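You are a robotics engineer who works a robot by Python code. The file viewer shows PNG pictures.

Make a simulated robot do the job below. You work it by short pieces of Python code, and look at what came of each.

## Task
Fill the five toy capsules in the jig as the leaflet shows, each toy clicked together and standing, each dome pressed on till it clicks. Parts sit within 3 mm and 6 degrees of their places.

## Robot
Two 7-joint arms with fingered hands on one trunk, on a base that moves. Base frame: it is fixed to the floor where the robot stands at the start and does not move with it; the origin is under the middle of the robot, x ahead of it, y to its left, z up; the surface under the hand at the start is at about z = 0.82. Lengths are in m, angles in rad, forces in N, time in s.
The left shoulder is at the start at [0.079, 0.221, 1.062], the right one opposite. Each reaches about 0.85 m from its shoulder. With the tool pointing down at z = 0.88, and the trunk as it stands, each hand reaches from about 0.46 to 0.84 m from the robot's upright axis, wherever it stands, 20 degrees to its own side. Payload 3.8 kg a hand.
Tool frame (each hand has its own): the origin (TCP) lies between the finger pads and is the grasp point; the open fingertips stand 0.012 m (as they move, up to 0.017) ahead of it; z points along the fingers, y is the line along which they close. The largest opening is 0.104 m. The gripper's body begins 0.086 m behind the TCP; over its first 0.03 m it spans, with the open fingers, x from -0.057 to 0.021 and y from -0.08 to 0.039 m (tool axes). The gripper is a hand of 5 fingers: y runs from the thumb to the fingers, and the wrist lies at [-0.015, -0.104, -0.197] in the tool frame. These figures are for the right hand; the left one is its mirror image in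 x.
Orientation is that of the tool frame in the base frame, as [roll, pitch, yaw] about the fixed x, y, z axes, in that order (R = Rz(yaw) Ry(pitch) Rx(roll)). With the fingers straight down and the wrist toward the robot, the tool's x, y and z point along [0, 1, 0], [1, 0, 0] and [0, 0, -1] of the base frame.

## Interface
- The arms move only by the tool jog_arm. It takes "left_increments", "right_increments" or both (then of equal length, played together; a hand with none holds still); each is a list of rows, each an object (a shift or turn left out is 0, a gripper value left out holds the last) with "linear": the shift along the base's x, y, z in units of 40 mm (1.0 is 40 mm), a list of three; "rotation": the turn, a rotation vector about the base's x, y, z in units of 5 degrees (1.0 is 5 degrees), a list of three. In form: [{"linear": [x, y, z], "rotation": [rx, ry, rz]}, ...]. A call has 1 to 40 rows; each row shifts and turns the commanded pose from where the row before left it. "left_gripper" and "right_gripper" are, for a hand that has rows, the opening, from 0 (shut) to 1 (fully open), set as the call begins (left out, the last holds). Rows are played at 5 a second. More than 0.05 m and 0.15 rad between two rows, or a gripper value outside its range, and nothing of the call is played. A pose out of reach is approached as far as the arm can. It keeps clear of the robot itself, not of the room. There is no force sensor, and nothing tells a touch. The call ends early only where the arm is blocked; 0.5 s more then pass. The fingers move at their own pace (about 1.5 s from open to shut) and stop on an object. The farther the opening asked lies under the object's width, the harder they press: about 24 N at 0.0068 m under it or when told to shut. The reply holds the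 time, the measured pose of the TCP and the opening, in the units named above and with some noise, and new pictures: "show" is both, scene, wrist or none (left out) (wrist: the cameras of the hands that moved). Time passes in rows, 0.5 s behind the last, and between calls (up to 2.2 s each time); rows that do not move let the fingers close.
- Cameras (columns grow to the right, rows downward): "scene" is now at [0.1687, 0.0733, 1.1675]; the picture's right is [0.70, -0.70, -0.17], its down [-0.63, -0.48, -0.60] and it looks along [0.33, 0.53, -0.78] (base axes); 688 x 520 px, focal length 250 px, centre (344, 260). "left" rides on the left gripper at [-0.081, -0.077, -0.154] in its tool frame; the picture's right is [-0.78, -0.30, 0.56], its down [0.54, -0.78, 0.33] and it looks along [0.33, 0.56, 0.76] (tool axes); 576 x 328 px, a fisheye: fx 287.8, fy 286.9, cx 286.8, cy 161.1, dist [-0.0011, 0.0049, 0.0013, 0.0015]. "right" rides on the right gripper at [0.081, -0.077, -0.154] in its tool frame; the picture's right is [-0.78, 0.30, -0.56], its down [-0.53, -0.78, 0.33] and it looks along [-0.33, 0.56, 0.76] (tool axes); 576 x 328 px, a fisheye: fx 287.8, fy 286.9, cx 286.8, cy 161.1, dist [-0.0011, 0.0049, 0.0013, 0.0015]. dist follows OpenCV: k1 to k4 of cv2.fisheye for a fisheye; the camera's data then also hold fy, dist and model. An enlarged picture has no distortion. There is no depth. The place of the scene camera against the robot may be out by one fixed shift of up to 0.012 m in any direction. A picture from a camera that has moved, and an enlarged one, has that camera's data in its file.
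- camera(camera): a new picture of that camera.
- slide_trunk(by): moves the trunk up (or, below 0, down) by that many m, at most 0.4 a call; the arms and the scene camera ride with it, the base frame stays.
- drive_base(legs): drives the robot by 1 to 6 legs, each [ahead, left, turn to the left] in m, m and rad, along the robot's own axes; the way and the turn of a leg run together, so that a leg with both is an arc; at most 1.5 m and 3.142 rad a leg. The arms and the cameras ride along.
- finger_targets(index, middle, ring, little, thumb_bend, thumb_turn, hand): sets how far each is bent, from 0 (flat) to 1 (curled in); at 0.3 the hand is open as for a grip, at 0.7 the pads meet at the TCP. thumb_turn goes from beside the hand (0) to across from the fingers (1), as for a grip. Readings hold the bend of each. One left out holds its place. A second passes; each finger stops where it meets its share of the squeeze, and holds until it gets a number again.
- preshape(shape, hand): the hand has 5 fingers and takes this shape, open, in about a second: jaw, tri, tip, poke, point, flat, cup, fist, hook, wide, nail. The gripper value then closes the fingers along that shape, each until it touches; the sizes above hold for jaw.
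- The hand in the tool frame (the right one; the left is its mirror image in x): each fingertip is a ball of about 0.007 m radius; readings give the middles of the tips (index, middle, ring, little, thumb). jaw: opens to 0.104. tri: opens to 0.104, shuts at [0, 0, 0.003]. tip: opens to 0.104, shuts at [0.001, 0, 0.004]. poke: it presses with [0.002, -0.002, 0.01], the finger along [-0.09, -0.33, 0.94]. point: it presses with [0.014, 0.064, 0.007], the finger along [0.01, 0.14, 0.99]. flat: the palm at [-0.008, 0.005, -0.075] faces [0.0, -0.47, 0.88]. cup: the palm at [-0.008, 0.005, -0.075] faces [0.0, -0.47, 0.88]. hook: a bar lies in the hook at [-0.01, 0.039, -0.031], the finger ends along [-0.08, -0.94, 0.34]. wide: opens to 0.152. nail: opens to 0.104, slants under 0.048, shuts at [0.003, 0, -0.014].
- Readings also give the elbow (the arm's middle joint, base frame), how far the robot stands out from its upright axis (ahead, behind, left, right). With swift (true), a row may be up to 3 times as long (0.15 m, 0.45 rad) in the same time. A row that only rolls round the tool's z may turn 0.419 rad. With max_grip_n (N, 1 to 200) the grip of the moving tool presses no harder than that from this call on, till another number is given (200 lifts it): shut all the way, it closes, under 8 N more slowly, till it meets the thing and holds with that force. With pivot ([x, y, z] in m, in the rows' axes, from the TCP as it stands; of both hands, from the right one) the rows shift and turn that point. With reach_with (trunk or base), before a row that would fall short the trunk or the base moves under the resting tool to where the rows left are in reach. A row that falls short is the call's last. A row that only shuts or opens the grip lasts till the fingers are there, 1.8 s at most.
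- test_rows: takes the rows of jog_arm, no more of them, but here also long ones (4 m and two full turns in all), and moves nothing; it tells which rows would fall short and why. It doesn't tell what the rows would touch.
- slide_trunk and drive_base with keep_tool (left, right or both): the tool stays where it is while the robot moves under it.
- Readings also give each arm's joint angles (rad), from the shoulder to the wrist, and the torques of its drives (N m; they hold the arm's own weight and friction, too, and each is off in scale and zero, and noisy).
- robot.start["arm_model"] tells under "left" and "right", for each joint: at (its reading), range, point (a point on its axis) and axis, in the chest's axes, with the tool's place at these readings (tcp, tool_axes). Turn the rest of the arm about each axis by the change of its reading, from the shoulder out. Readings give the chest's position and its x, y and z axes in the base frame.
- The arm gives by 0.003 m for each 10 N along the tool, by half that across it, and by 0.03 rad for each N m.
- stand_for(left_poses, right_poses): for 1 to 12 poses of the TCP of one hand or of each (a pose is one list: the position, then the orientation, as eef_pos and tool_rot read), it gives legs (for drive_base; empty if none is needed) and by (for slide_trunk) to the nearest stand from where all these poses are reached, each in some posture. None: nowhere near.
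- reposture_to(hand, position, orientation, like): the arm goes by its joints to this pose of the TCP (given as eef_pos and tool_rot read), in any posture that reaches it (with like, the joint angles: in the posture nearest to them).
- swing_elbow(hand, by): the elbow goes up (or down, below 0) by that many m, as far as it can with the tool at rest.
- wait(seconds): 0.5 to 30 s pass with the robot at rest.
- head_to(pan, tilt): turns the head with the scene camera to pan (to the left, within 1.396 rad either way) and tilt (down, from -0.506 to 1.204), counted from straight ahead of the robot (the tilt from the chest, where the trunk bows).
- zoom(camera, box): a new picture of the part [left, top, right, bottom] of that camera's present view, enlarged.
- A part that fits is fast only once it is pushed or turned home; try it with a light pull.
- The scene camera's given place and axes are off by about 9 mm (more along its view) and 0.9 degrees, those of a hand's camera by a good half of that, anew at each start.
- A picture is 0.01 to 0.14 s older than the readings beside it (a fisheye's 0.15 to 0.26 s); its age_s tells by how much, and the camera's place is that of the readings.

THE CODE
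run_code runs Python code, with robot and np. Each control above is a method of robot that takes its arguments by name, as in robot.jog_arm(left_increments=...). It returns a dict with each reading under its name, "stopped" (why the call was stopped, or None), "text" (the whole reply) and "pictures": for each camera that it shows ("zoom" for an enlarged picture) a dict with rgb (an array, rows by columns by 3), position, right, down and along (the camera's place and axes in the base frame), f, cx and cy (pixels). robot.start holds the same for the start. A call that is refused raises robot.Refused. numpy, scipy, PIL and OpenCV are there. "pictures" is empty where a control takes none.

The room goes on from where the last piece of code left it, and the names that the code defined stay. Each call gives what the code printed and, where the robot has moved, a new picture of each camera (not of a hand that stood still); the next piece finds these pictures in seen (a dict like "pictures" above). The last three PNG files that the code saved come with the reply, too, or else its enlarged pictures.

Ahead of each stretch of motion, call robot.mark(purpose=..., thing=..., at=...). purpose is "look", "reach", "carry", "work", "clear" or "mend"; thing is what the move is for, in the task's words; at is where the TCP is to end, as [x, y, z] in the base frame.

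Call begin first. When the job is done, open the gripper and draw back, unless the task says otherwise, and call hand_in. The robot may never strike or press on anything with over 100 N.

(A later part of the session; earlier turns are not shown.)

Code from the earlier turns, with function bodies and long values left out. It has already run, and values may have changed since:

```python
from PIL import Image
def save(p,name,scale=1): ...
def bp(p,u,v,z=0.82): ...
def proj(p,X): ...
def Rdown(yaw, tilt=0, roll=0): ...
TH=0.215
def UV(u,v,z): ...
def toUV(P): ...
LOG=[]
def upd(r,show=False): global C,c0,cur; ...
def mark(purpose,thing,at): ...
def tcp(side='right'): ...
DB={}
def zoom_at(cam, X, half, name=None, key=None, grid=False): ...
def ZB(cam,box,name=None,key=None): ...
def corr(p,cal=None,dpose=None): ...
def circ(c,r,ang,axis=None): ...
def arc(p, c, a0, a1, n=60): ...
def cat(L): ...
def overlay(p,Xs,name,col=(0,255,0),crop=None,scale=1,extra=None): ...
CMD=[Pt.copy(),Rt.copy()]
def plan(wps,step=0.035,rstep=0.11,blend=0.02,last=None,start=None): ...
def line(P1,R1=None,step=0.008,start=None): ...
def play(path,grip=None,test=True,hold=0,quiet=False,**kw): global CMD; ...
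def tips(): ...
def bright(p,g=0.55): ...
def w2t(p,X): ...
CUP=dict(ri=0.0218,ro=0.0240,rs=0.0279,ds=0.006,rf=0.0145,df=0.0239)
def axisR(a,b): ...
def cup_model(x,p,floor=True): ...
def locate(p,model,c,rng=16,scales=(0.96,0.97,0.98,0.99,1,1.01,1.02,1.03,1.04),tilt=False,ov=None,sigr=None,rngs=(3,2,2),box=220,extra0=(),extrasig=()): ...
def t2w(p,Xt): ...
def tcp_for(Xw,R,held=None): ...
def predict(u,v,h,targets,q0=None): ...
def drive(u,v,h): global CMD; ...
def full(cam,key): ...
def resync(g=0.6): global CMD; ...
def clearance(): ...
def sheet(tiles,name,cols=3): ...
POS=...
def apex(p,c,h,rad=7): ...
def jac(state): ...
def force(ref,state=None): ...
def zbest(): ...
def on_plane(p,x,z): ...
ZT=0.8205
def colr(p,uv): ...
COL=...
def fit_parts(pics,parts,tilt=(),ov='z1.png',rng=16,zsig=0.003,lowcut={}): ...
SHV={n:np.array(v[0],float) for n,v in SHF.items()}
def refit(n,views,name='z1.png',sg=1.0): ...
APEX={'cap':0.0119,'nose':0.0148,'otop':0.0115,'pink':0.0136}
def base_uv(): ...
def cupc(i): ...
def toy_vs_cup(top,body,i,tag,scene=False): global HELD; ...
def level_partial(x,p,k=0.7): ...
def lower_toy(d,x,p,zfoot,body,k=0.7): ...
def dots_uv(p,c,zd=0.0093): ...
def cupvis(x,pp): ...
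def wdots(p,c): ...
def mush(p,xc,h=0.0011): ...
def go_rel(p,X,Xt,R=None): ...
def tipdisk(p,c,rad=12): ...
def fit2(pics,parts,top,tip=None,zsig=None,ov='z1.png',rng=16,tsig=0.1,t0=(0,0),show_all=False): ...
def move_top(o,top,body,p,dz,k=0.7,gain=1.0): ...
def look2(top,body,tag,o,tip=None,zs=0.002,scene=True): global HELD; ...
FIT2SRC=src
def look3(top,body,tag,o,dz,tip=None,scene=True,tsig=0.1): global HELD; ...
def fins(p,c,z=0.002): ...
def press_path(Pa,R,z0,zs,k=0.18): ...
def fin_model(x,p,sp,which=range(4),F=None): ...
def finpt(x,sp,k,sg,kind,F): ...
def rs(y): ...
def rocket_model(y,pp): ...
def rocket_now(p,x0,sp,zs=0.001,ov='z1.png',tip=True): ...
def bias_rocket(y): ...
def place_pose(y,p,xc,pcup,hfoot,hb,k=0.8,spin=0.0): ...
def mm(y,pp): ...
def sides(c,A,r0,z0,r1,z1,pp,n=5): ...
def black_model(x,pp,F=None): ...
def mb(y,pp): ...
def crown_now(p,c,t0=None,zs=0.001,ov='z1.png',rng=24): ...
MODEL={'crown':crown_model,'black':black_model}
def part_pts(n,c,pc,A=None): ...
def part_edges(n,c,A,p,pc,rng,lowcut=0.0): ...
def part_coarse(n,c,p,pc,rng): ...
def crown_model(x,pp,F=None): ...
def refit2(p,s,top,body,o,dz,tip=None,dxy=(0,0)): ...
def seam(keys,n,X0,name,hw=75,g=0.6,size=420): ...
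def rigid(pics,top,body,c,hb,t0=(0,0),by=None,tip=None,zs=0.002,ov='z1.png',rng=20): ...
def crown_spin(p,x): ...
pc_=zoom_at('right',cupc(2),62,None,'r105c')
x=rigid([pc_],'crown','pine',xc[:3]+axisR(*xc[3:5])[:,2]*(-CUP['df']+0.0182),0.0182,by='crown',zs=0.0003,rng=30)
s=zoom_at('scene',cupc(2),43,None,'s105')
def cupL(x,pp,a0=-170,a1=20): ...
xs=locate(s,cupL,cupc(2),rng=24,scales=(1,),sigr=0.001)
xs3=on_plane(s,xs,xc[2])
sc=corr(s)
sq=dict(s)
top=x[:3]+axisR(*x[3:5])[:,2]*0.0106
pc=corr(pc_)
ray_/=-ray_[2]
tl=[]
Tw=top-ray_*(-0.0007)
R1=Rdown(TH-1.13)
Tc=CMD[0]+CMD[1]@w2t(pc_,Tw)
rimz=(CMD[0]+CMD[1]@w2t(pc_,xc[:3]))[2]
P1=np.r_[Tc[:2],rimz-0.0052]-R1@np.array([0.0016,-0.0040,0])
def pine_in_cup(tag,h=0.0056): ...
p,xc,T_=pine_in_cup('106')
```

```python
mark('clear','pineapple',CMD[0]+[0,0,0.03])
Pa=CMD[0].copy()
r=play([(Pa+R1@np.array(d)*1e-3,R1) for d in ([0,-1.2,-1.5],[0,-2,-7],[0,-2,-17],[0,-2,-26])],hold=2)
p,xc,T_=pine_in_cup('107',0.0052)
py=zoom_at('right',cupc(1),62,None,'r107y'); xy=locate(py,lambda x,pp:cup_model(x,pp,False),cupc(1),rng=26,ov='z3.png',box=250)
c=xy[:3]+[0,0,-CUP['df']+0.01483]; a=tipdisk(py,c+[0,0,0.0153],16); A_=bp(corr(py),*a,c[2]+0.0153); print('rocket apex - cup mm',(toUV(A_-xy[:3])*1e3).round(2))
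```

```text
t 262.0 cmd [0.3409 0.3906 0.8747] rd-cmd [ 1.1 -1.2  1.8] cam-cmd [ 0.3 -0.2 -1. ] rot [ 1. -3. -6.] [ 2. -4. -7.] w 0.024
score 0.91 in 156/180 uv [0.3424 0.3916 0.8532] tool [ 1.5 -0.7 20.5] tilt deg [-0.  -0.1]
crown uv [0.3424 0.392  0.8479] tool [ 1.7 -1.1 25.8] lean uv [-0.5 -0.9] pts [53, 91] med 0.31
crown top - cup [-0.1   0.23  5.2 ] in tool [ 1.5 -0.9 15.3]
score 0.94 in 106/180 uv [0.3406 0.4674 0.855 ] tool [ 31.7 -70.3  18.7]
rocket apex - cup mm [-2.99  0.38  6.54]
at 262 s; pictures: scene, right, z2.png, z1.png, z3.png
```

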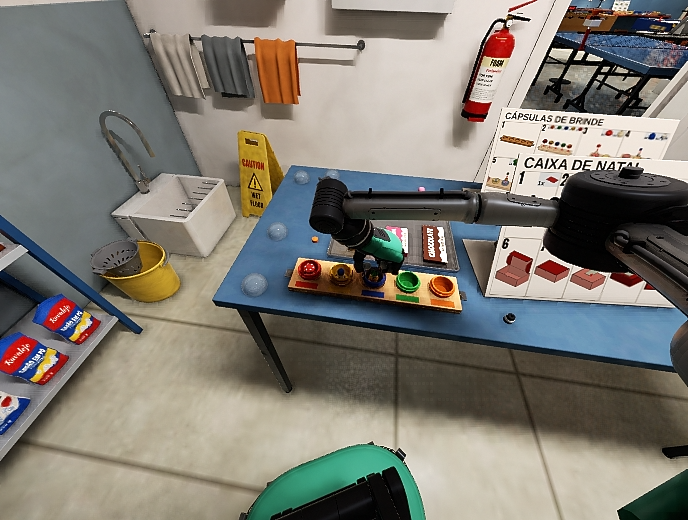

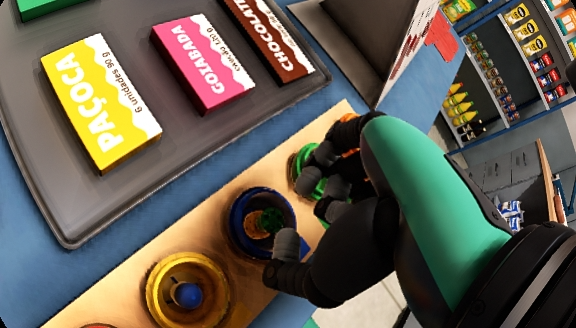

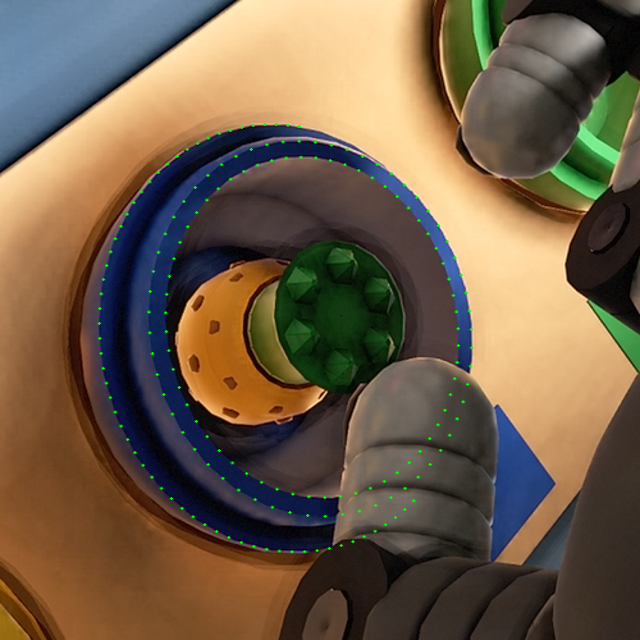

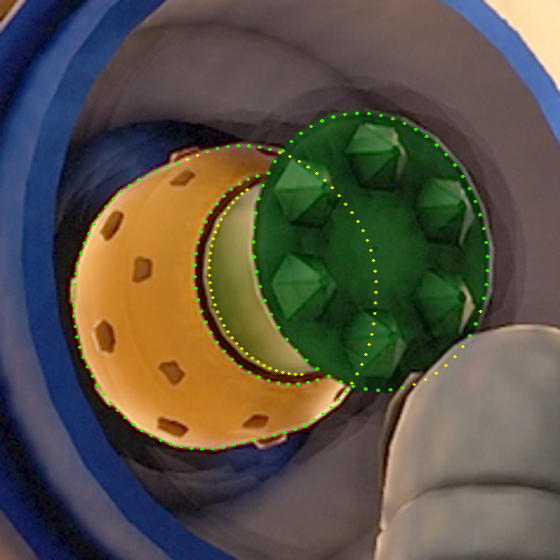

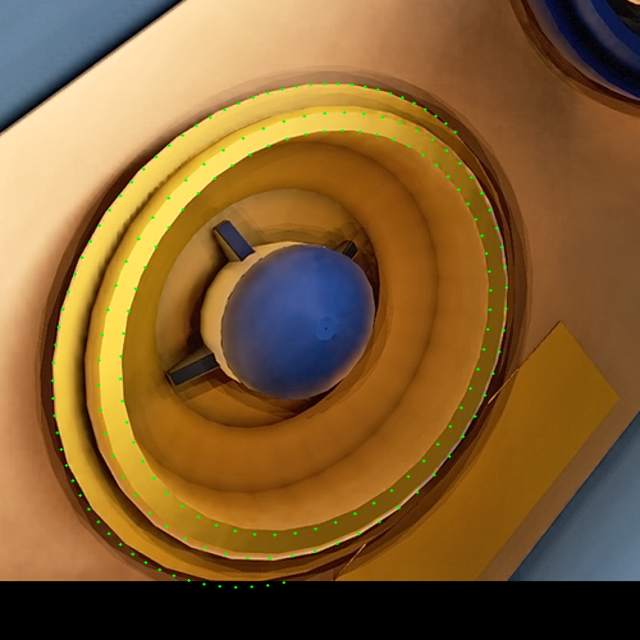

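```python
u,v=proj(corr(py),xy[:3])[0]; A_=bp(corr(py),int(u-250)+326/1.28,int(v-250)+328/1.28,c[2]+0.0153); print('rocket apex - cup mm',(toUV(A_-xy[:3])*1e3).round(2))
for st in [(-0.02,0.57,0.66),(-0.01,0.58,0.69),(-0.02,0.55,0.55)]:
  for yw in (-0.35,0.2):
    print(st,yw); predict(st[0],st[1],TH+st[2],[(UV(0.62,0.45,0.89),Rdown(TH+yw)),(UV(0.767,0.255,0.813),Rdown(TH+yw)),(UV(0.514,0.564,0.83),Rdown(TH-0.6))])
for l in LOG:
    P=toUV(l['right_eef_pos'])
    if P[0]>0.74 and P[1]<0.3: print(l['time_s'],P,toUV(l['right_elbow']),l['right_joint angles'],toUV([*l['robot x, y, heading'][:2],0])[:2],round(l['robot x, y, heading'][2]-TH,2))
```

```text
rocket apex - cup mm [0.52 0.87 6.54]
(-0.02, 0.57, 0.66) -0.35
[0.62 0.45 0.89] q [ 1.51  1.56 -1.73  1.99  0.76 -1.28  1.66] e 0.0000 elbow [0.352 0.204 1.185] leaflet dist 0.162
[0.767 0.255 0.813] q [ 1.37  1.41 -1.85  1.06  1.18 -0.6   1.06] e 0.0001 elbow [0.376 0.233 1.165] leaflet dist 0.101
[0.514 0.564 0.83 ] q [ 1.41  1.13 -1.81  2.05  0.76 -1.65  2.32] e 0.0000 elbow [0.417 0.305 1.15 ] leaflet dist 0.101
(-0.02, 0.57, 0.66) 0.2
[0.62 0.45 0.89] q [ 1.53  1.71 -1.76  1.99  0.86 -0.85  1.06] e 0.0001 elbow [0.318 0.176 1.19 ] leaflet dist 0.160
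[0.767 0.255 0.813] q [ 1.34  1.41 -1.88  0.9   2.18 -0.42 -0.32] e 0.0000 elbow [0.376 0.232 1.162] leaflet dist 0.078
[0.514 0.564 0.83 ] q [ 1.51  1.11 -1.92  2.05  0.79 -1.62  2.35] e 0.0000 elbow [0.42  0.31  1.161] leaflet dist 0.079
(-0.01, 0.58, 0.69) -0.35
[0.62 0.45 0.89] q [ 1.49  1.66 -1.73  2.06  0.75 -1.26  1.67] e 0.0000 elbow [0.352 0.206 1.189] leaflet dist 0.162
[0.767 0.255 0.813] q [ 1.38  1.5  -1.88  1.13  1.16 -0.58  1.08] e 0.0001 elbow [0.38  0.234 1.172] leaflet dist 0.103
[0.514 0.564 0.83 ] q [ 1.41  1.21 -1.83  2.12  0.74 -1.65  2.35] e 0.0000 elbow [0.426 0.307 1.154] leaflet dist 0.103
(-0.01, 0.58, 0.69) 0.2
[0.62 0.45 0.89] q [ 1.5   1.81 -1.76  2.05  0.85 -0.83  1.06] e 0.0001 elbow [0.316 0.18  1.195] leaflet dist 0.163
[0.767 0.255 0.813] q [ 1.38  1.5  -1.96  0.96  2.22 -0.4  -0.35] e 0.0000 elbow [0.38  0.234 1.17 ] leaflet dist 0.081
[0.514 0.564 0.83 ] q [ 1.49  1.2  -1.92  2.12  0.76 -1.63  2.38] e 0.0001 elbow [0.429 0.31  1.162] leaflet dist 0.081
(-0.02, 0.55, 0.55) -0.35
[0.62 0.45 0.89] q [ 1.53  1.31 -1.73  1.89  0.78 -1.32  1.67] e 0.0000 elbow [0.36  0.196 1.176] leaflet dist 0.153
[0.767 0.255 0.813] q [ 1.38  1.21 -1.79  1.    1.13 -0.67  1.06] e 0.0001 elbow [0.372 0.217 1.152] leaflet dist 0.090
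[0.514 0.564 0.83 ] q [ 1.41  0.9  -1.78  1.91  0.78 -1.67  2.28] e 0.0000 elbow [0.408 0.301 1.138] leaflet dist 0.090
(-0.02, 0.55, 0.55) 0.2
[0.62 0.45 0.89] q [ 1.56  1.47 -1.78  1.91  0.86 -0.9   1.1 ] e 0.0001 elbow [0.33  0.163 1.183] leaflet dist 0.147
[0.767 0.255 0.813] q [ 1.33  1.23 -1.77  0.85  1.95 -0.47 -0.16] e 0.0000 elbow [0.368 0.213 1.148] leaflet dist 0.065
[0.514 0.564 0.83 ] q [ 1.5   0.89 -1.87  1.91  0.82 -1.64  2.32] e 0.0000 elbow [0.411 0.306 1.151] leaflet dist 0.065
99.9 [0.8001 0.1794 0.871 ] [0.3878 0.255  1.1641] [1.129, 1.452, -1.449, 0.719, 1.569, -0.649, 0.442] [-0.0094  0.5879] 0.69
101.2 [0.8046 0.1777 0.8405] [0.3975 0.277  1.1416] [1.058, 1.342, -1.433, 0.555, 1.686, -0.599, 0.335] [-0.0094  0.5879] 0.69
102.9 [0.8047 0.1776 0.8408] [0.3975 0.277  1.1416] [1.058, 1.344, -1.433, 0.555, 1.684, -0.599, 0.337] [-0.0094  0.5879] 0.69
at 262 s; pictures: none, as the robot has not moved
```

```python
Xk=np.r_[POS['pink'][:2],ZT]
mark('reach','pink top',Xk-[0,0,0.008])
drive(-0.02,0.575,0.66); resync(1.0)
Rk=Rdown(TH-0.55)
predict(*base_uv(),cur['robot x, y, heading'][2],[(UV(0.62,0.47,0.885),Rk),(UV(0.767,0.255,0.813),Rk)])
P1=Xk+[0,0,0.030]-Rk@np.array([0.002,0,0])
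r=play(plan([(UV(0.60,0.50,0.885),Rdown(TH-0.75)),(UV(0.745,0.29,0.872),Rk),(P1,Rk)],step=0.04),grip=0.032,hold=2); clearance(); resync(0.6)
p=zoom_at('right',Xk+[0,0,0.005],52,None,'r108'); s=zoom_at('scene',Xk,43,None,'s108')
o=fit_parts([p],{'pink':Xk},zsig=0.0007,rng=40)
save(bright(p,0.7),'z2.png'); save(bright(s,0.8),'z3.png')
```

```text
base uv [-0.0165  0.5699] head 0.659 tcp [0.477  0.6835 0.8754]
t 264.2 z 0.8754 chest [-0.1404, 0.5514, 1.1971] elbow [0.43   0.4357 1.1224]
[0.62  0.47  0.885] q [ 1.5   1.43 -1.72  1.93  0.79 -1.44  1.86] e 0.0000 elbow [0.375 0.234 1.178] leaflet dist 0.164
[0.767 0.255 0.813] q [ 1.36  1.37 -1.81  1.04  1.09 -0.74  1.29] e 0.0001 elbow [0.382 0.245 1.161] leaflet dist 0.114
t 268.2 cmd [0.7657 0.2531 0.8505] rd-cmd [-2.  -0.8 -1.7] cam-cmd [-1.5 -2.3 -1.6] rot [-0. -4. -6.] [ 1. -3. -7.] w 0.0317
elbow [0.3681 0.2261 1.1683] wrist [0.6663 0.2933 1.0459] axis-to-leaflet [np.float64(0.107), np.float64(0.187)]
pink pts [61] uv [0.7636 0.2546 0.8204] tool [ 2.8 -2.6 28.5]
  med px 0.65
at 268 s; pictures: scene, right, left, z1.png, z2.png, z3.png
```

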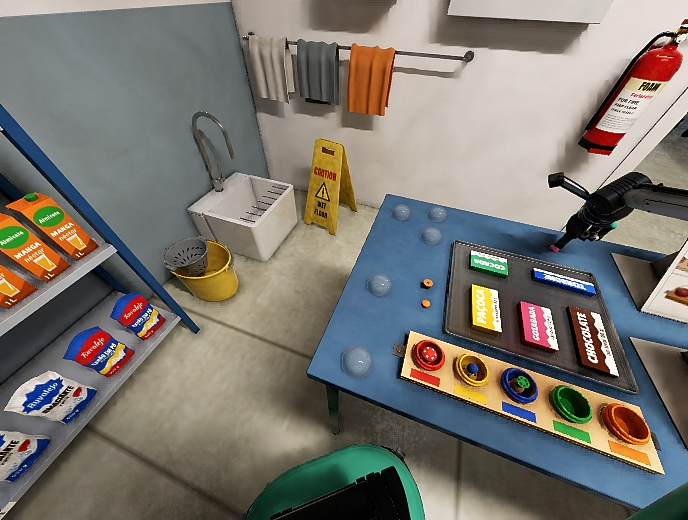

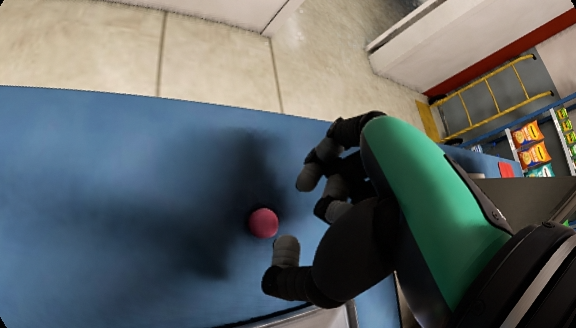

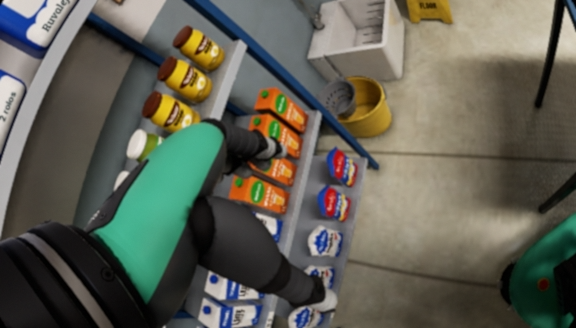

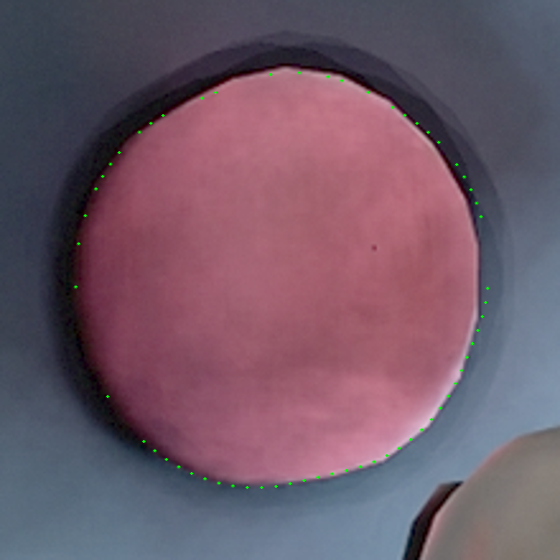

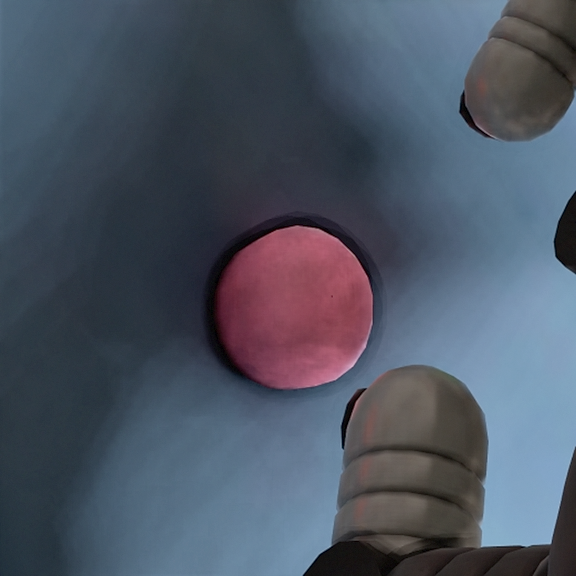

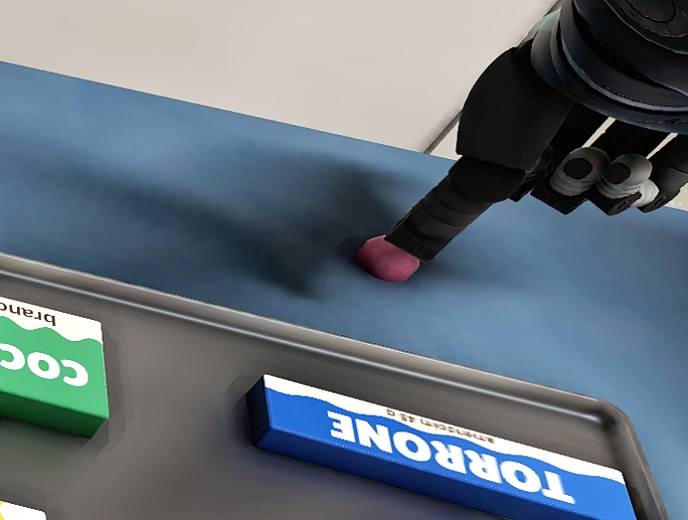

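```python
q=ZB('right',[230,220,338,328],None,'r108_rim'); save(bright(q,0.7),'z2.png')
fp=full('right','r108f'); fc=corr(fp)
for uv in ((250,322),(300,311),(345,306)): print('rim',toUV(bp(fc,*uv,0.832)))
sc=corr(s)
for uv in ((100,286),(300,333),(500,378)): print('rim scene',toUV(bp(sc,*uv,0.832)))
predict(*base_uv(),cur['robot x, y, heading'][2],[(UV(0.764,0.255,0.813),Rdown(TH-1.25))])
Xk=o['pink'][:3].copy(); Xk[2]=ZT
cs=refit('pink',[('r108',Xk),('r27_pink',Xk),('r30_pink',Xk)],name='z1.png',sg=1.0)
a=apex(p,cs[0],0.0136,9); zz=np.linspace(0.009,0.018,91); e=[np.linalg.norm(proj(corr(p),cs[0]+[0,0,z])[0]-a[:2]) for z in zz]; print(np.round(a,1),zz[np.argmin(e)],min(e))
```

```text
rim [0.6985 0.2808 0.832 ]
rim [0.6964 0.2412 0.832 ]
rim [0.6878 0.1974 0.832 ]
rim scene [0.6863 0.3871 0.832 ]
rim scene [0.6872 0.3099 0.832 ]
rim scene [0.6894 0.2362 0.832 ]
[0.764 0.255 0.813] q [ 1.27  1.1  -1.62  0.69  1.07 -1.2   1.74] e 0.0000 elbow [0.412 0.311 1.13 ] leaflet dist 0.107
pink [10.6   6.65  7.56 11.5   4.8  13.18] med 0.32 dz [-0.1  0.   2.5] [67, 79, 74]
[332.5 296.5  20.7] 0.013399999999999999 0.4223449752509426
at 268 s; pictures: z2.png, z1.png
```

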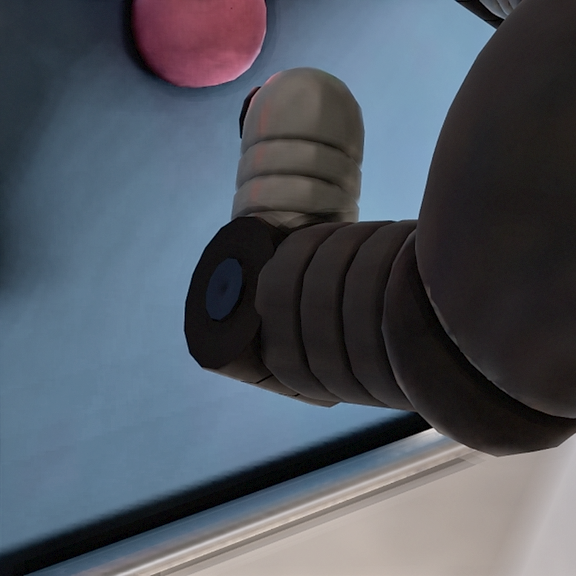

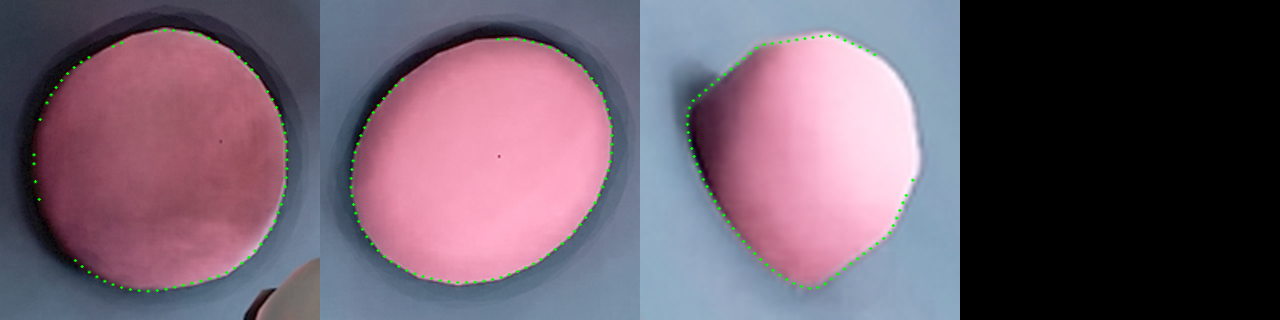

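```python
APEX['pink']=0.0134
def tipdot(p,c,rad=10): return np.array(apex(p,c,0,rad)[:2])
P1=go_rel(p,cs[0],[0.0022,-0.001,0.000])
r=play(plan([(np.r_[P1[:2],P1[2]+0.014],Rk),(P1,Rk)],step=0.014),hold=2)
p=zoom_at('right',Xk+[0,0,0.005],52,None,'r109')
o=fit2([p],{'pink':cs[0]},'pink',tipdot,zsig={'pink':0.001},tsig=0.003,rng=24); tips(); print(zbest())
```

```text
t 269.6 cmd [0.7637 0.2534 0.821 ] rd-cmd [ 1.7 -1.3 -0. ] cam-cmd [ 2.1 -0.9 -0.8] rot [ 2. -4. -6.] [ 3. -2. -7.] w 0.0317
pink pts [64] uv [0.7644 0.2553 0.8204] tool [ 1.7 -2.7 -0.1] lean uv [0.1 0.1]
  med px 0.32 shift 
tips [[1.0, 23.1, -13.1], [-8.4, -4.1, -47.7], [2.6, -24.0, -15.5]] bend [0.7, 0.93, 0.95, 0.96, 0.5, 1.0]
0.8206143026242352
at 270 s; pictures: scene, right, z1.png
```

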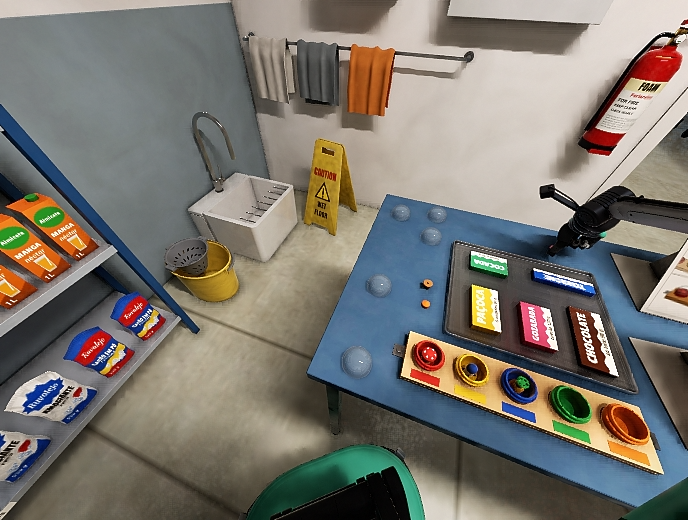

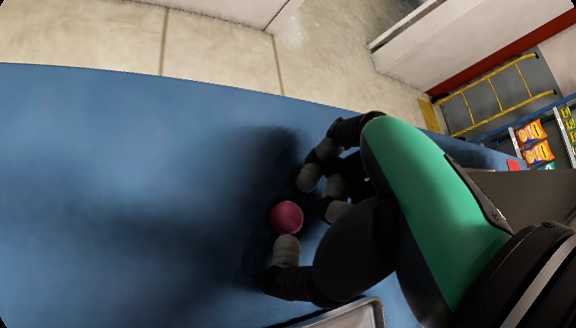

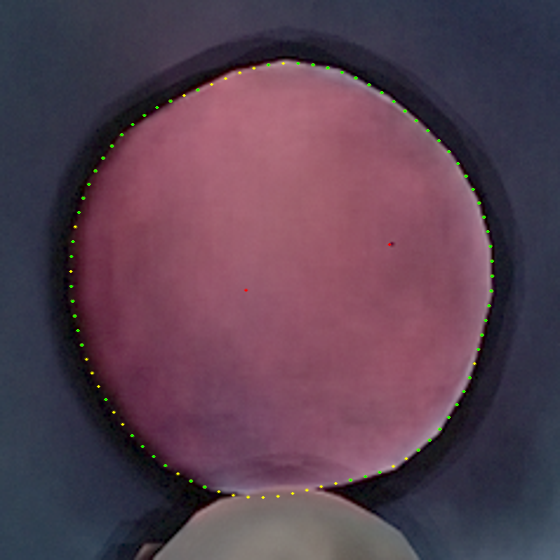

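```python
P1=go_rel(p,o['pink'][:3],[0.0024,-0.0012,-0.0092]); print(toUV(P1))
ref=cur
r=play([(np.r_[P1[:2],P1[2]+0.005],Rk),(np.r_[P1[:2],P1[2]+0.0015],Rk),(P1,Rk)],hold=0); force(ref); tips()
r=play([],grip=0.0,hold=5,max_grip_n=5); tips()
Xc=np.r_[POS['cake'][:2],ZT]
mark('carry','pink top',Xc+[0,0,0.008])
r=play(line(CMD[0]+[0,0,0.024],step=0.008),hold=2); tips()
HELD=np.array([0.0024,-0.0015,-0.0073])
p=zoom_at('right',tcp()[0]+[0,0,0.01],52,None,'r110')
o=fit2([p],{'pink':t2w(p,HELD)},'pink',tipdot,zsig={'pink':0.002},rng=24); save(bright(p,0.6),'z2.png')
```

```text
[0.7621 0.2536 0.812 ]
t 270.4 cmd [0.7621 0.2536 0.812 ] rd-cmd [ 1.3 -1.5  1.6] cam-cmd [ 1.3 -0.3  1.4] rot [ 2. -4. -6.] [ 1. -3. -7.] w 0.0317
dtau [-0.71  0.07 -0.98 -0.39  0.3  -0.08 -0.02] force on hand N [-0.6  0.6  2.9]
tips [[2.5, 23.6, -13.7], [-8.4, -4.1, -47.7], [2.6, -24.0, -15.5]] bend [0.7, 0.93, 0.95, 0.96, 0.5, 1.0]
t 272.5 cmd [0.7621 0.2536 0.812 ] rd-cmd [ 1.1 -1.3  1.2] cam-cmd [ 1.1 -0.3  1.1] rot [ 2. -2. -6.] [ 2. -2. -7.] w 0.016
tips [[3.0, 15.0, -13.5], [-9.4, -3.0, -56.5], [3.7, -15.5, -15.0]] bend [0.73, 0.99, 1.0, 1.0, 0.5, 1.0]
t 273.6 cmd [0.7621 0.2536 0.836 ] rd-cmd [ 2.   0.5 -0.7] cam-cmd [ 0.2  0.7 -1.4] rot [-0. -4. -6.] [ 1. -3. -7.] w 0.0159
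tips [[3.0, 15.0, -13.5], [-9.4, -3.0, -56.5], [3.7, -15.5, -15.0]] bend [0.73, 1.0, 1.0, 1.0, 0.5, 1.0]
pink pts [62] uv [0.7627 0.2574 0.8421] tool [ 2.9 -1.2 -7.6] lean uv [-1.5  0.6]
  med px 0.42 shift
at 274 s; pictures: scene, right, z1.png, z2.png
```

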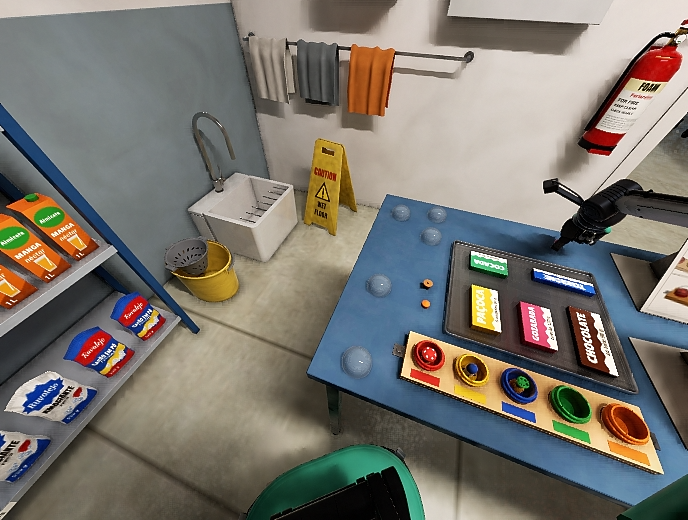

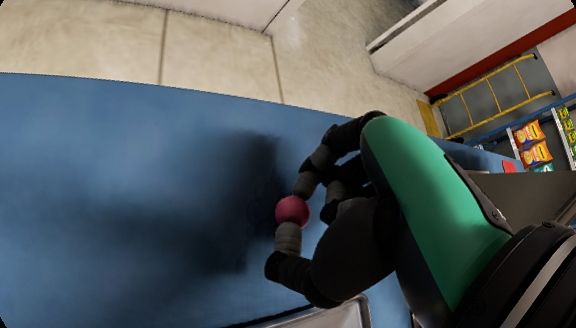

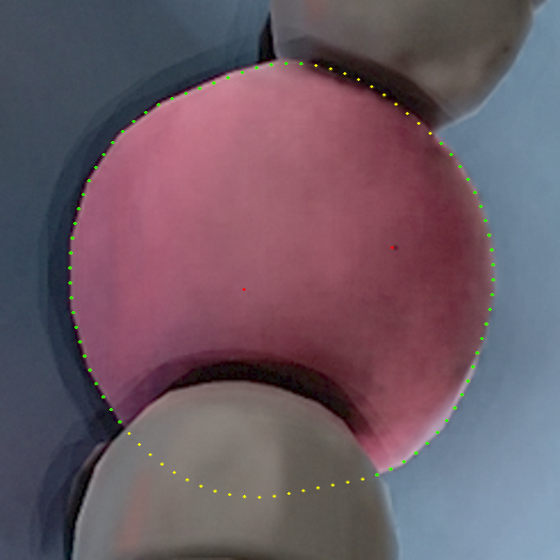

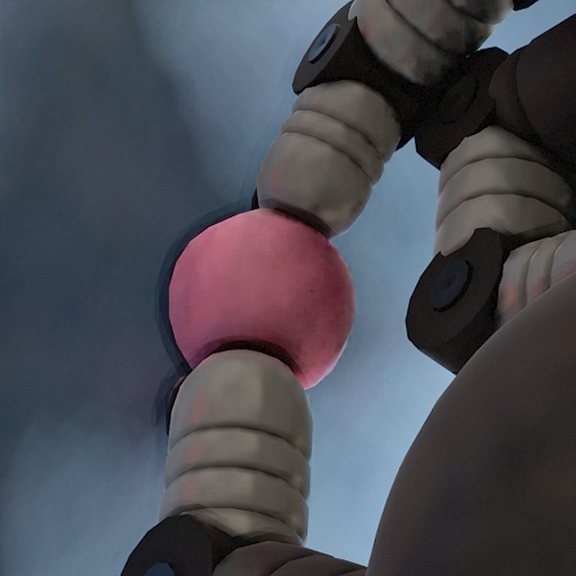

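```python
HELD=w2t(p,o['pink'][:3])
Rr=Rdown(TH-0.8)
Xc=UV(0.5143,0.5615,ZT)
P1=tcp_for(Xc+[0,0,0.030],Rr)
dd=P1-CMD[0]; dd[2]=0; dd/=np.linalg.norm(dd)
r=play(plan([(np.r_[CMD[0][:2],0.862]+dd*0.03,CMD[1]),(np.r_[P1[:2],0.860]-dd*0.03,Rr),(P1,Rr)],step=0.033,rstep=0.13),hold=2); tips(); resync(0.6)
p=zoom_at('right',tcp()[0]+[0,0,0.003],52,None,'r111'); s=zoom_at('scene',Xc+[0,0,0.018],43,None,'s111')
o=fit2([p,s],{'pink':t2w(p,HELD),'cake':Xc},'pink',tipdot,zsig={'pink':0.002,'cake':0.002},rng=24)
```

```text
t 277.0 cmd [0.5131 0.5586 0.8429] rd-cmd [-0.5  2.9 -0.1] cam-cmd [-1.1  1.8  0.6] rot [-1.  0. -4.] [-1.  1. -6.] w 0.0159
tips [[3.0, 15.0, -13.5], [-9.4, -3.0, -56.5], [2.8, -16.5, -15.0]] bend [0.73, 1.0, 1.0, 1.0, 0.5, 1.0]
pink pts [38, 43] uv [0.5131 0.5631 0.8504] tool [ 2.7 -1.1 -7. ] lean uv [-3.   3.5]
cake pts [54, 37] uv [0.5145 0.5612 0.8196] tool [ 2.5  1.2 23.8]
  med px 0.37 shift [  8.6   2.3 -10.4]
  top - body mm [-1.4   1.87 30.82]
at 277 s; pictures: scene, right, z1.png
```

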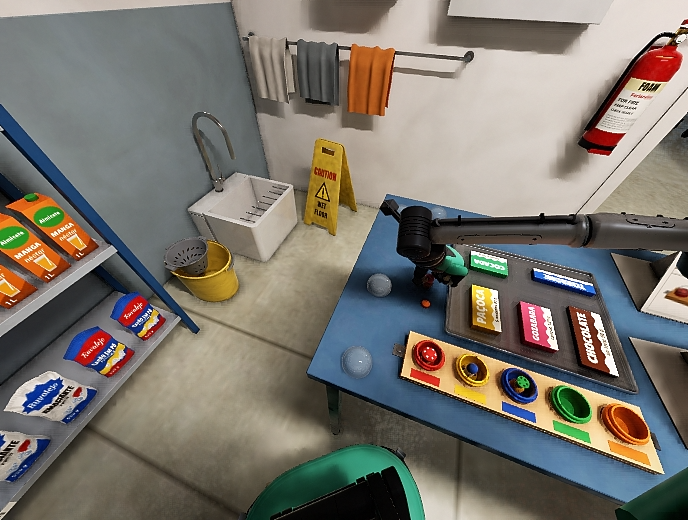

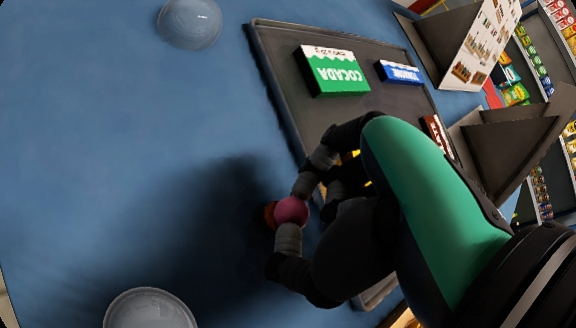

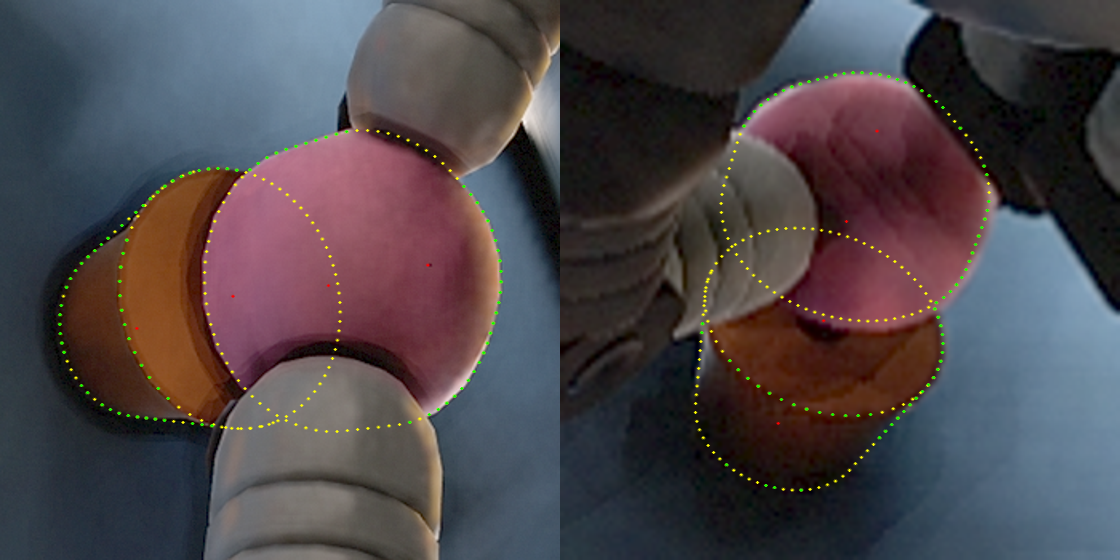

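```python
for q,pts in ((p,[o['pink'][:3]+[0,0,0.009],o['cake'][:3]+[0,0,0.002]]),):
    print(colr(q,proj(corr(q),np.array(pts))))
COL['pink']=lambda c:(c[:,0]>1.2*c[:,1])&(c[:,2]>0.85*c[:,1])
COL['cake']=lambda c:(c[:,0]>1.35*c[:,1])&(c[:,2]<0.85*c[:,1])
o=fit2([p,s],{'pink':t2w(p,HELD),'cake':Xc},'pink',tipdot,zsig={'pink':0.002,'cake':0.002},rng=24)
```

```text
[[79.124  26.0704 35.1108]
 [86.2815 31.9861  8.961 ]]
pink pts [45, 60] uv [0.5131 0.5637 0.851 ] tool [ 3.2 -1.6 -7.5] lean uv [-2.8  2.7]
cake pts [52, 33] uv [0.5146 0.5629 0.8234] tool [ 3.8  0.  20. ]
  med px 0.41 shift [-1.3  3.4 -0.5]
  top - body mm [-1.52  0.76 27.56]
at 277 s; pictures: z1.png
```

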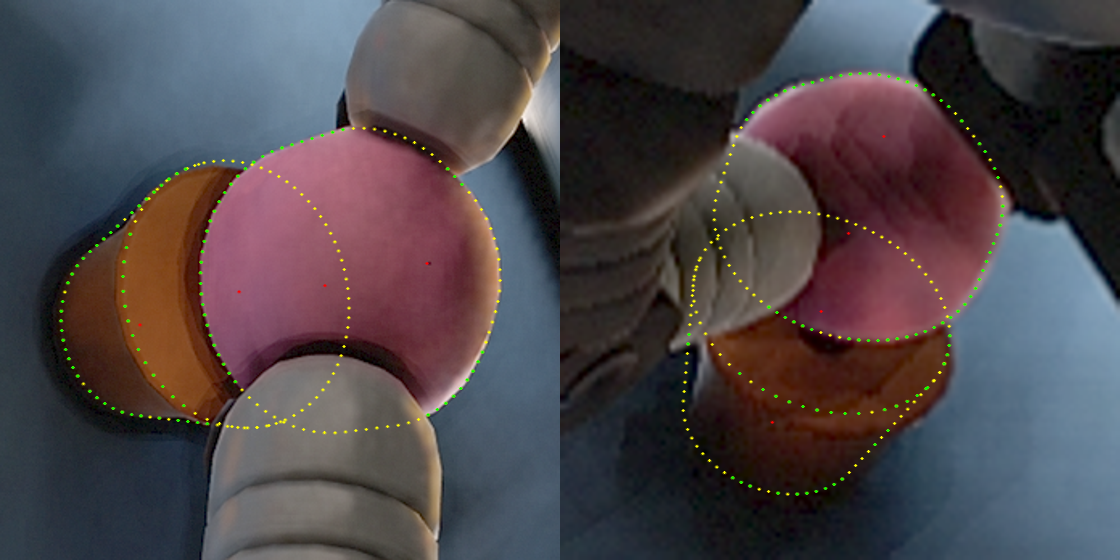

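```python
cs=refit('cake',[('r26_cake',Xc),('s71',Xc),('s72',Xc),('s74',Xc),('r72',Xc)],name='z2.png',sg=1.0)
rb_,rt_,h_=SHV['cake']*1e-3
def cake_model(x,pp):
    c=np.array(x[:3]); A=axisR(*x[3:5]) if len(x)>3 else np.eye(3); n=A[:,2]
    return cat([circ(c+n*h_,rt_,arc(pp,c,-125,110,70),A),circ(c,rb_,arc(pp,c,-60,60,14),A)])
MODEL['cake']=cake_model
c1=UV(0.5145,0.5612,0.8196)
o=fit2([p,s],{'pink':t2w(p,HELD),'cake':Xc},'pink',tipdot,zsig={'pink':0.002,'cake':0.002},rng=24,init={'cake':[c1,c1+UV(0.0086,0.0023,-0.0104)]})
```

```text
cake [ 6.49 10.34 17.06] med 0.19 dz [-0.1  0.   0.   0.   0. ] [79, 77, 68, 79, 48]
pink pts [45, 61] uv [0.5131 0.5638 0.8511] tool [ 3.2 -1.6 -7.6] lean uv [-2.8  2.7]
cake pts [64, 78] uv [0.5145 0.5619 0.8201] tool [ 3.   0.7 23.4]
  med px 0.39 shift [-1.6  3.4 -0.3]
  top - body mm [-1.41  1.85 31.01]
at 277 s; pictures: z2.png, z1.png
```

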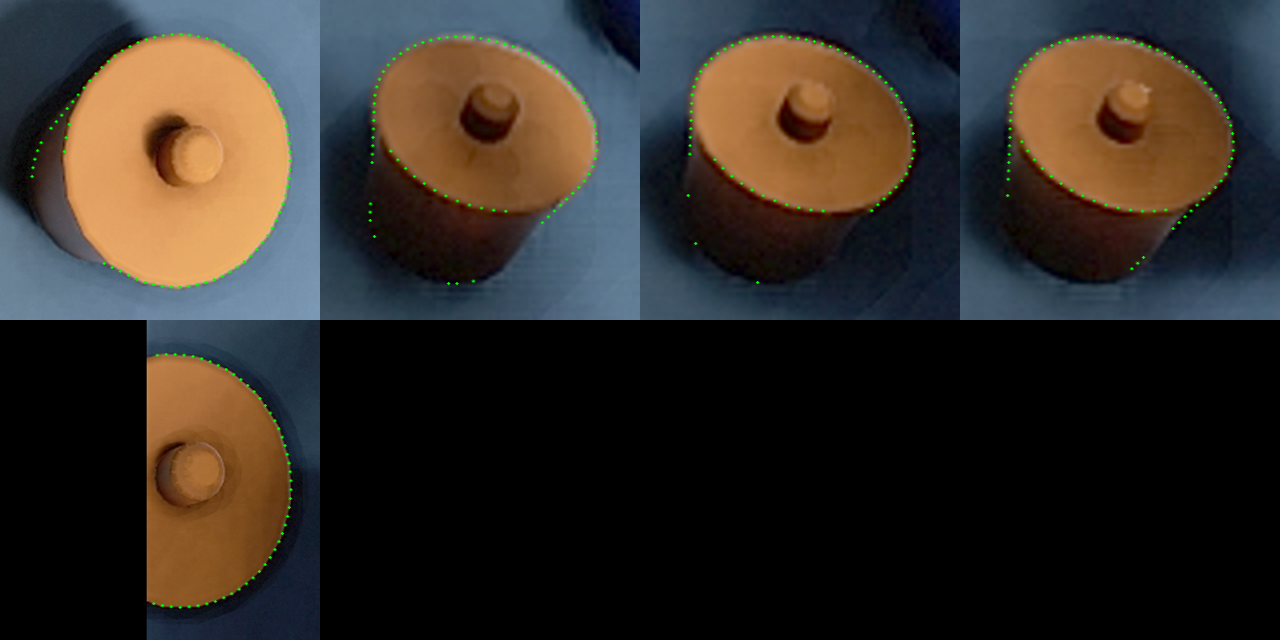

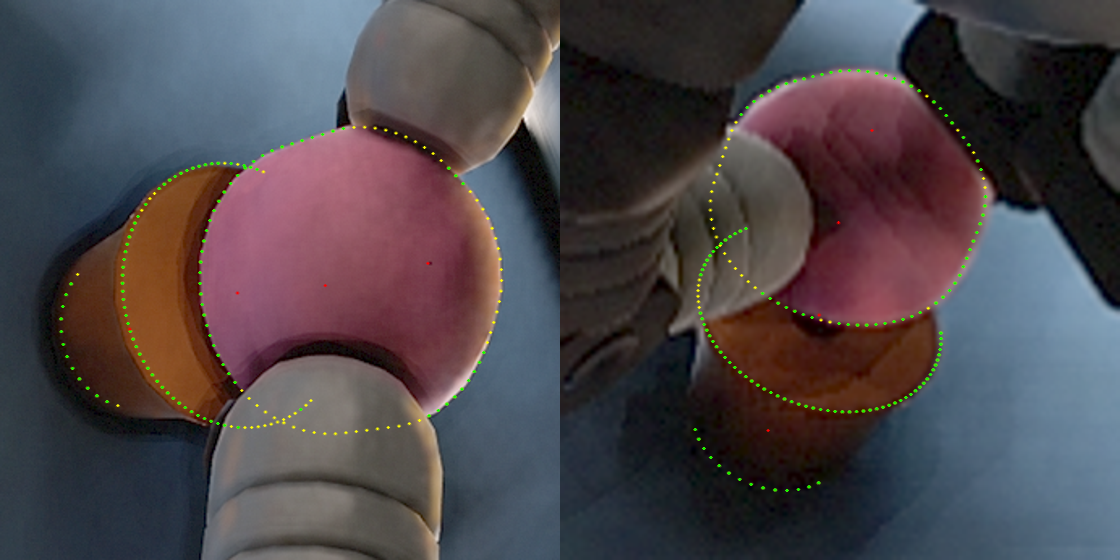

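```python
FIT2SRC=FIT2SRC.replace("enumerate((4,3,3,2,2))","enumerate((7,5,3,3,2,2))").replace("pics[j],pcs[j],r_) for","pics[j],pcs[j],r_ if j==0 else min(r_,4)) for"); exec(FIT2SRC)
o=fit2([p,s],{'pink':t2w(p,HELD),'cake':Xc},'pink',tipdot,zsig={'pink':0.002,'cake':0.002},rng=24,init={'cake':[o['cake'][:3]-[0,0,0.0008],o['cake'][:3]+UV(-0.0016,0.0034,-0.0003)]})
```

```text
pink pts [45, 57] uv [0.5131 0.5639 0.8512] tool [ 3.3 -1.7 -7.7] lean uv [-2.8  2.7]
cake pts [71, 80] uv [0.5146 0.5624 0.8198] tool [ 3.3  0.3 23.7]
  med px 0.41 shift [-2.1  3.1  0.5]
  top - body mm [-1.43  1.47 31.4 ]
at 277 s; pictures: z1.png
```

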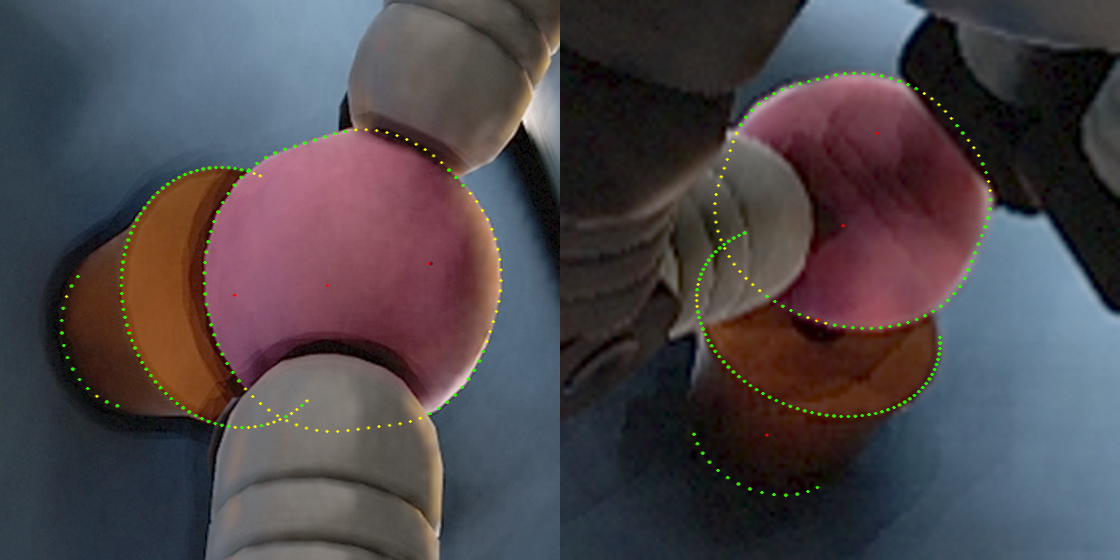

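```python
HELD=w2t(p,o['pink'][:3])
P1,R1=move_top(o,'pink','cake',p,0.0232,0.8)
r=play([(np.r_[(CMD[0]+(P1-CMD[0])*min(1,k*1.5))[:2],(CMD[0]+(P1-CMD[0])*k)[2]],R1) for k in (0.4,0.75,0.93,1.0)],hold=2); tips()
o,p=look3('pink','cake','112',o,0.0228,tipdot)
```

```text
t 278.3 cmd [0.5137 0.5588 0.8348] rd-cmd [0.8 0.2 0.1] cam-cmd [ 0.6 -1.2  0.3] rot [ 4. -5. -4.] [ 6. -2. -5.] w 0.0159
tips [[3.0, 15.0, -13.5], [-9.4, -3.0, -56.5], [2.8, -16.5, -15.0]] bend [0.73, 1.0, 1.0, 1.0, 0.5, 1.0]
pink pts [38, 53] uv [0.5158 0.5608 0.8428] tool [ 3.3 -1.7 -7.6] lean uv [-1.5  0.1]
cake pts [54, 68] uv [0.5161 0.5613 0.8202] tool [ 3.8 -0.6 15. ]
  med px 0.48 shift [-6.4  3.4  4.6]
  top - body mm [-0.35 -0.5  22.62]
at 278 s; pictures: scene, right, z1.png
```

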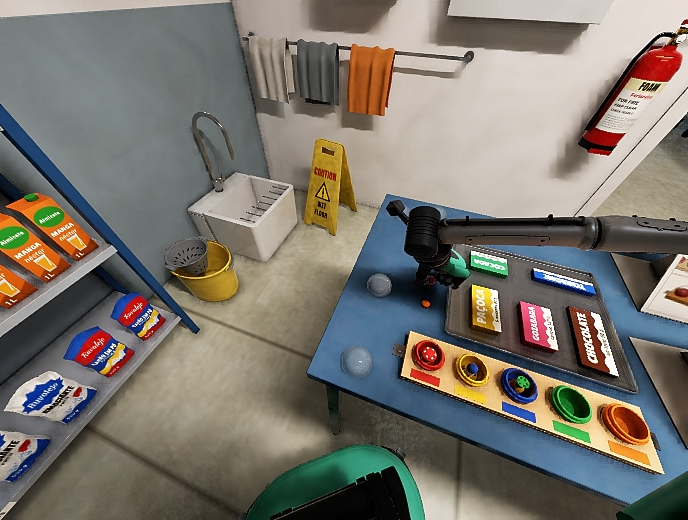

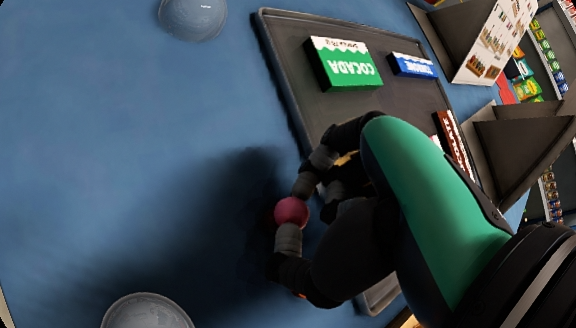

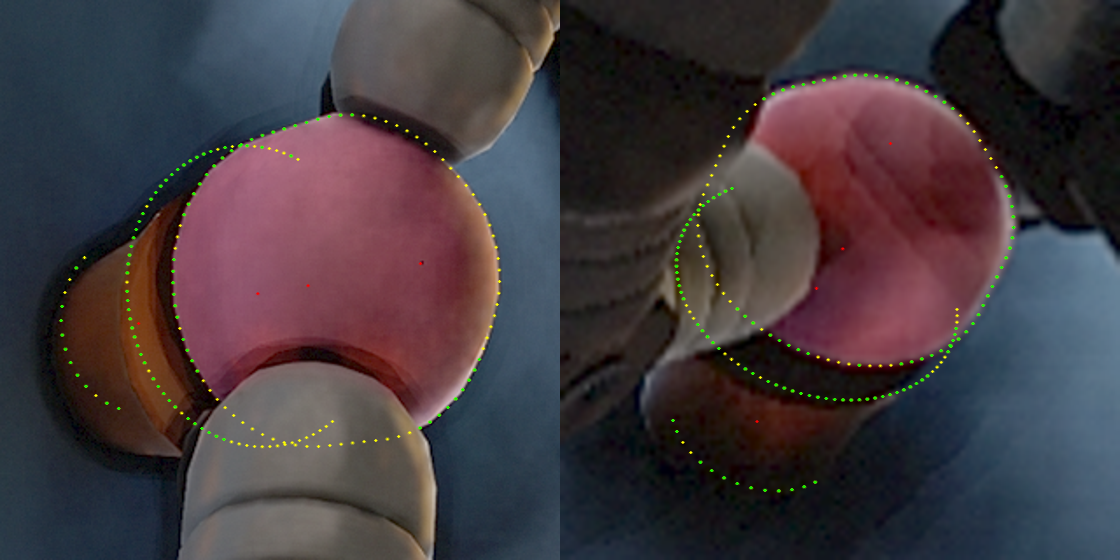

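```python
tl=[]
for k in ('r111','r112'):
    q=DB[k]; u,v=proj(corr(q),Xc+[0,0,0.015])[0]; tl.append(np.array(Image.fromarray(bright(q,0.42)['rgb']).transform((600,600),Image.EXTENT,(u-140,v-140,u+140,v+140),Image.BICUBIC)))
for k in ('s111','s112'):
    q=DB[k]; u,v=proj(corr(q),Xc+UV(0,0.003,0.015))[0]; tl.append(np.array(Image.fromarray(bright(q,0.42)['rgb']).transform((600,600),Image.EXTENT,(u-65,v-65,u+65,v+65),Image.BICUBIC)))
sheet(tl,'z1.png',2); force(LOG[-2])
```

```text
dtau [-0.03 -0.27  0.08 -0.11  0.08 -0.02  0.08] force on hand N [-0.3 -0.2  0. ]
at 278 s; pictures: z1.png
```

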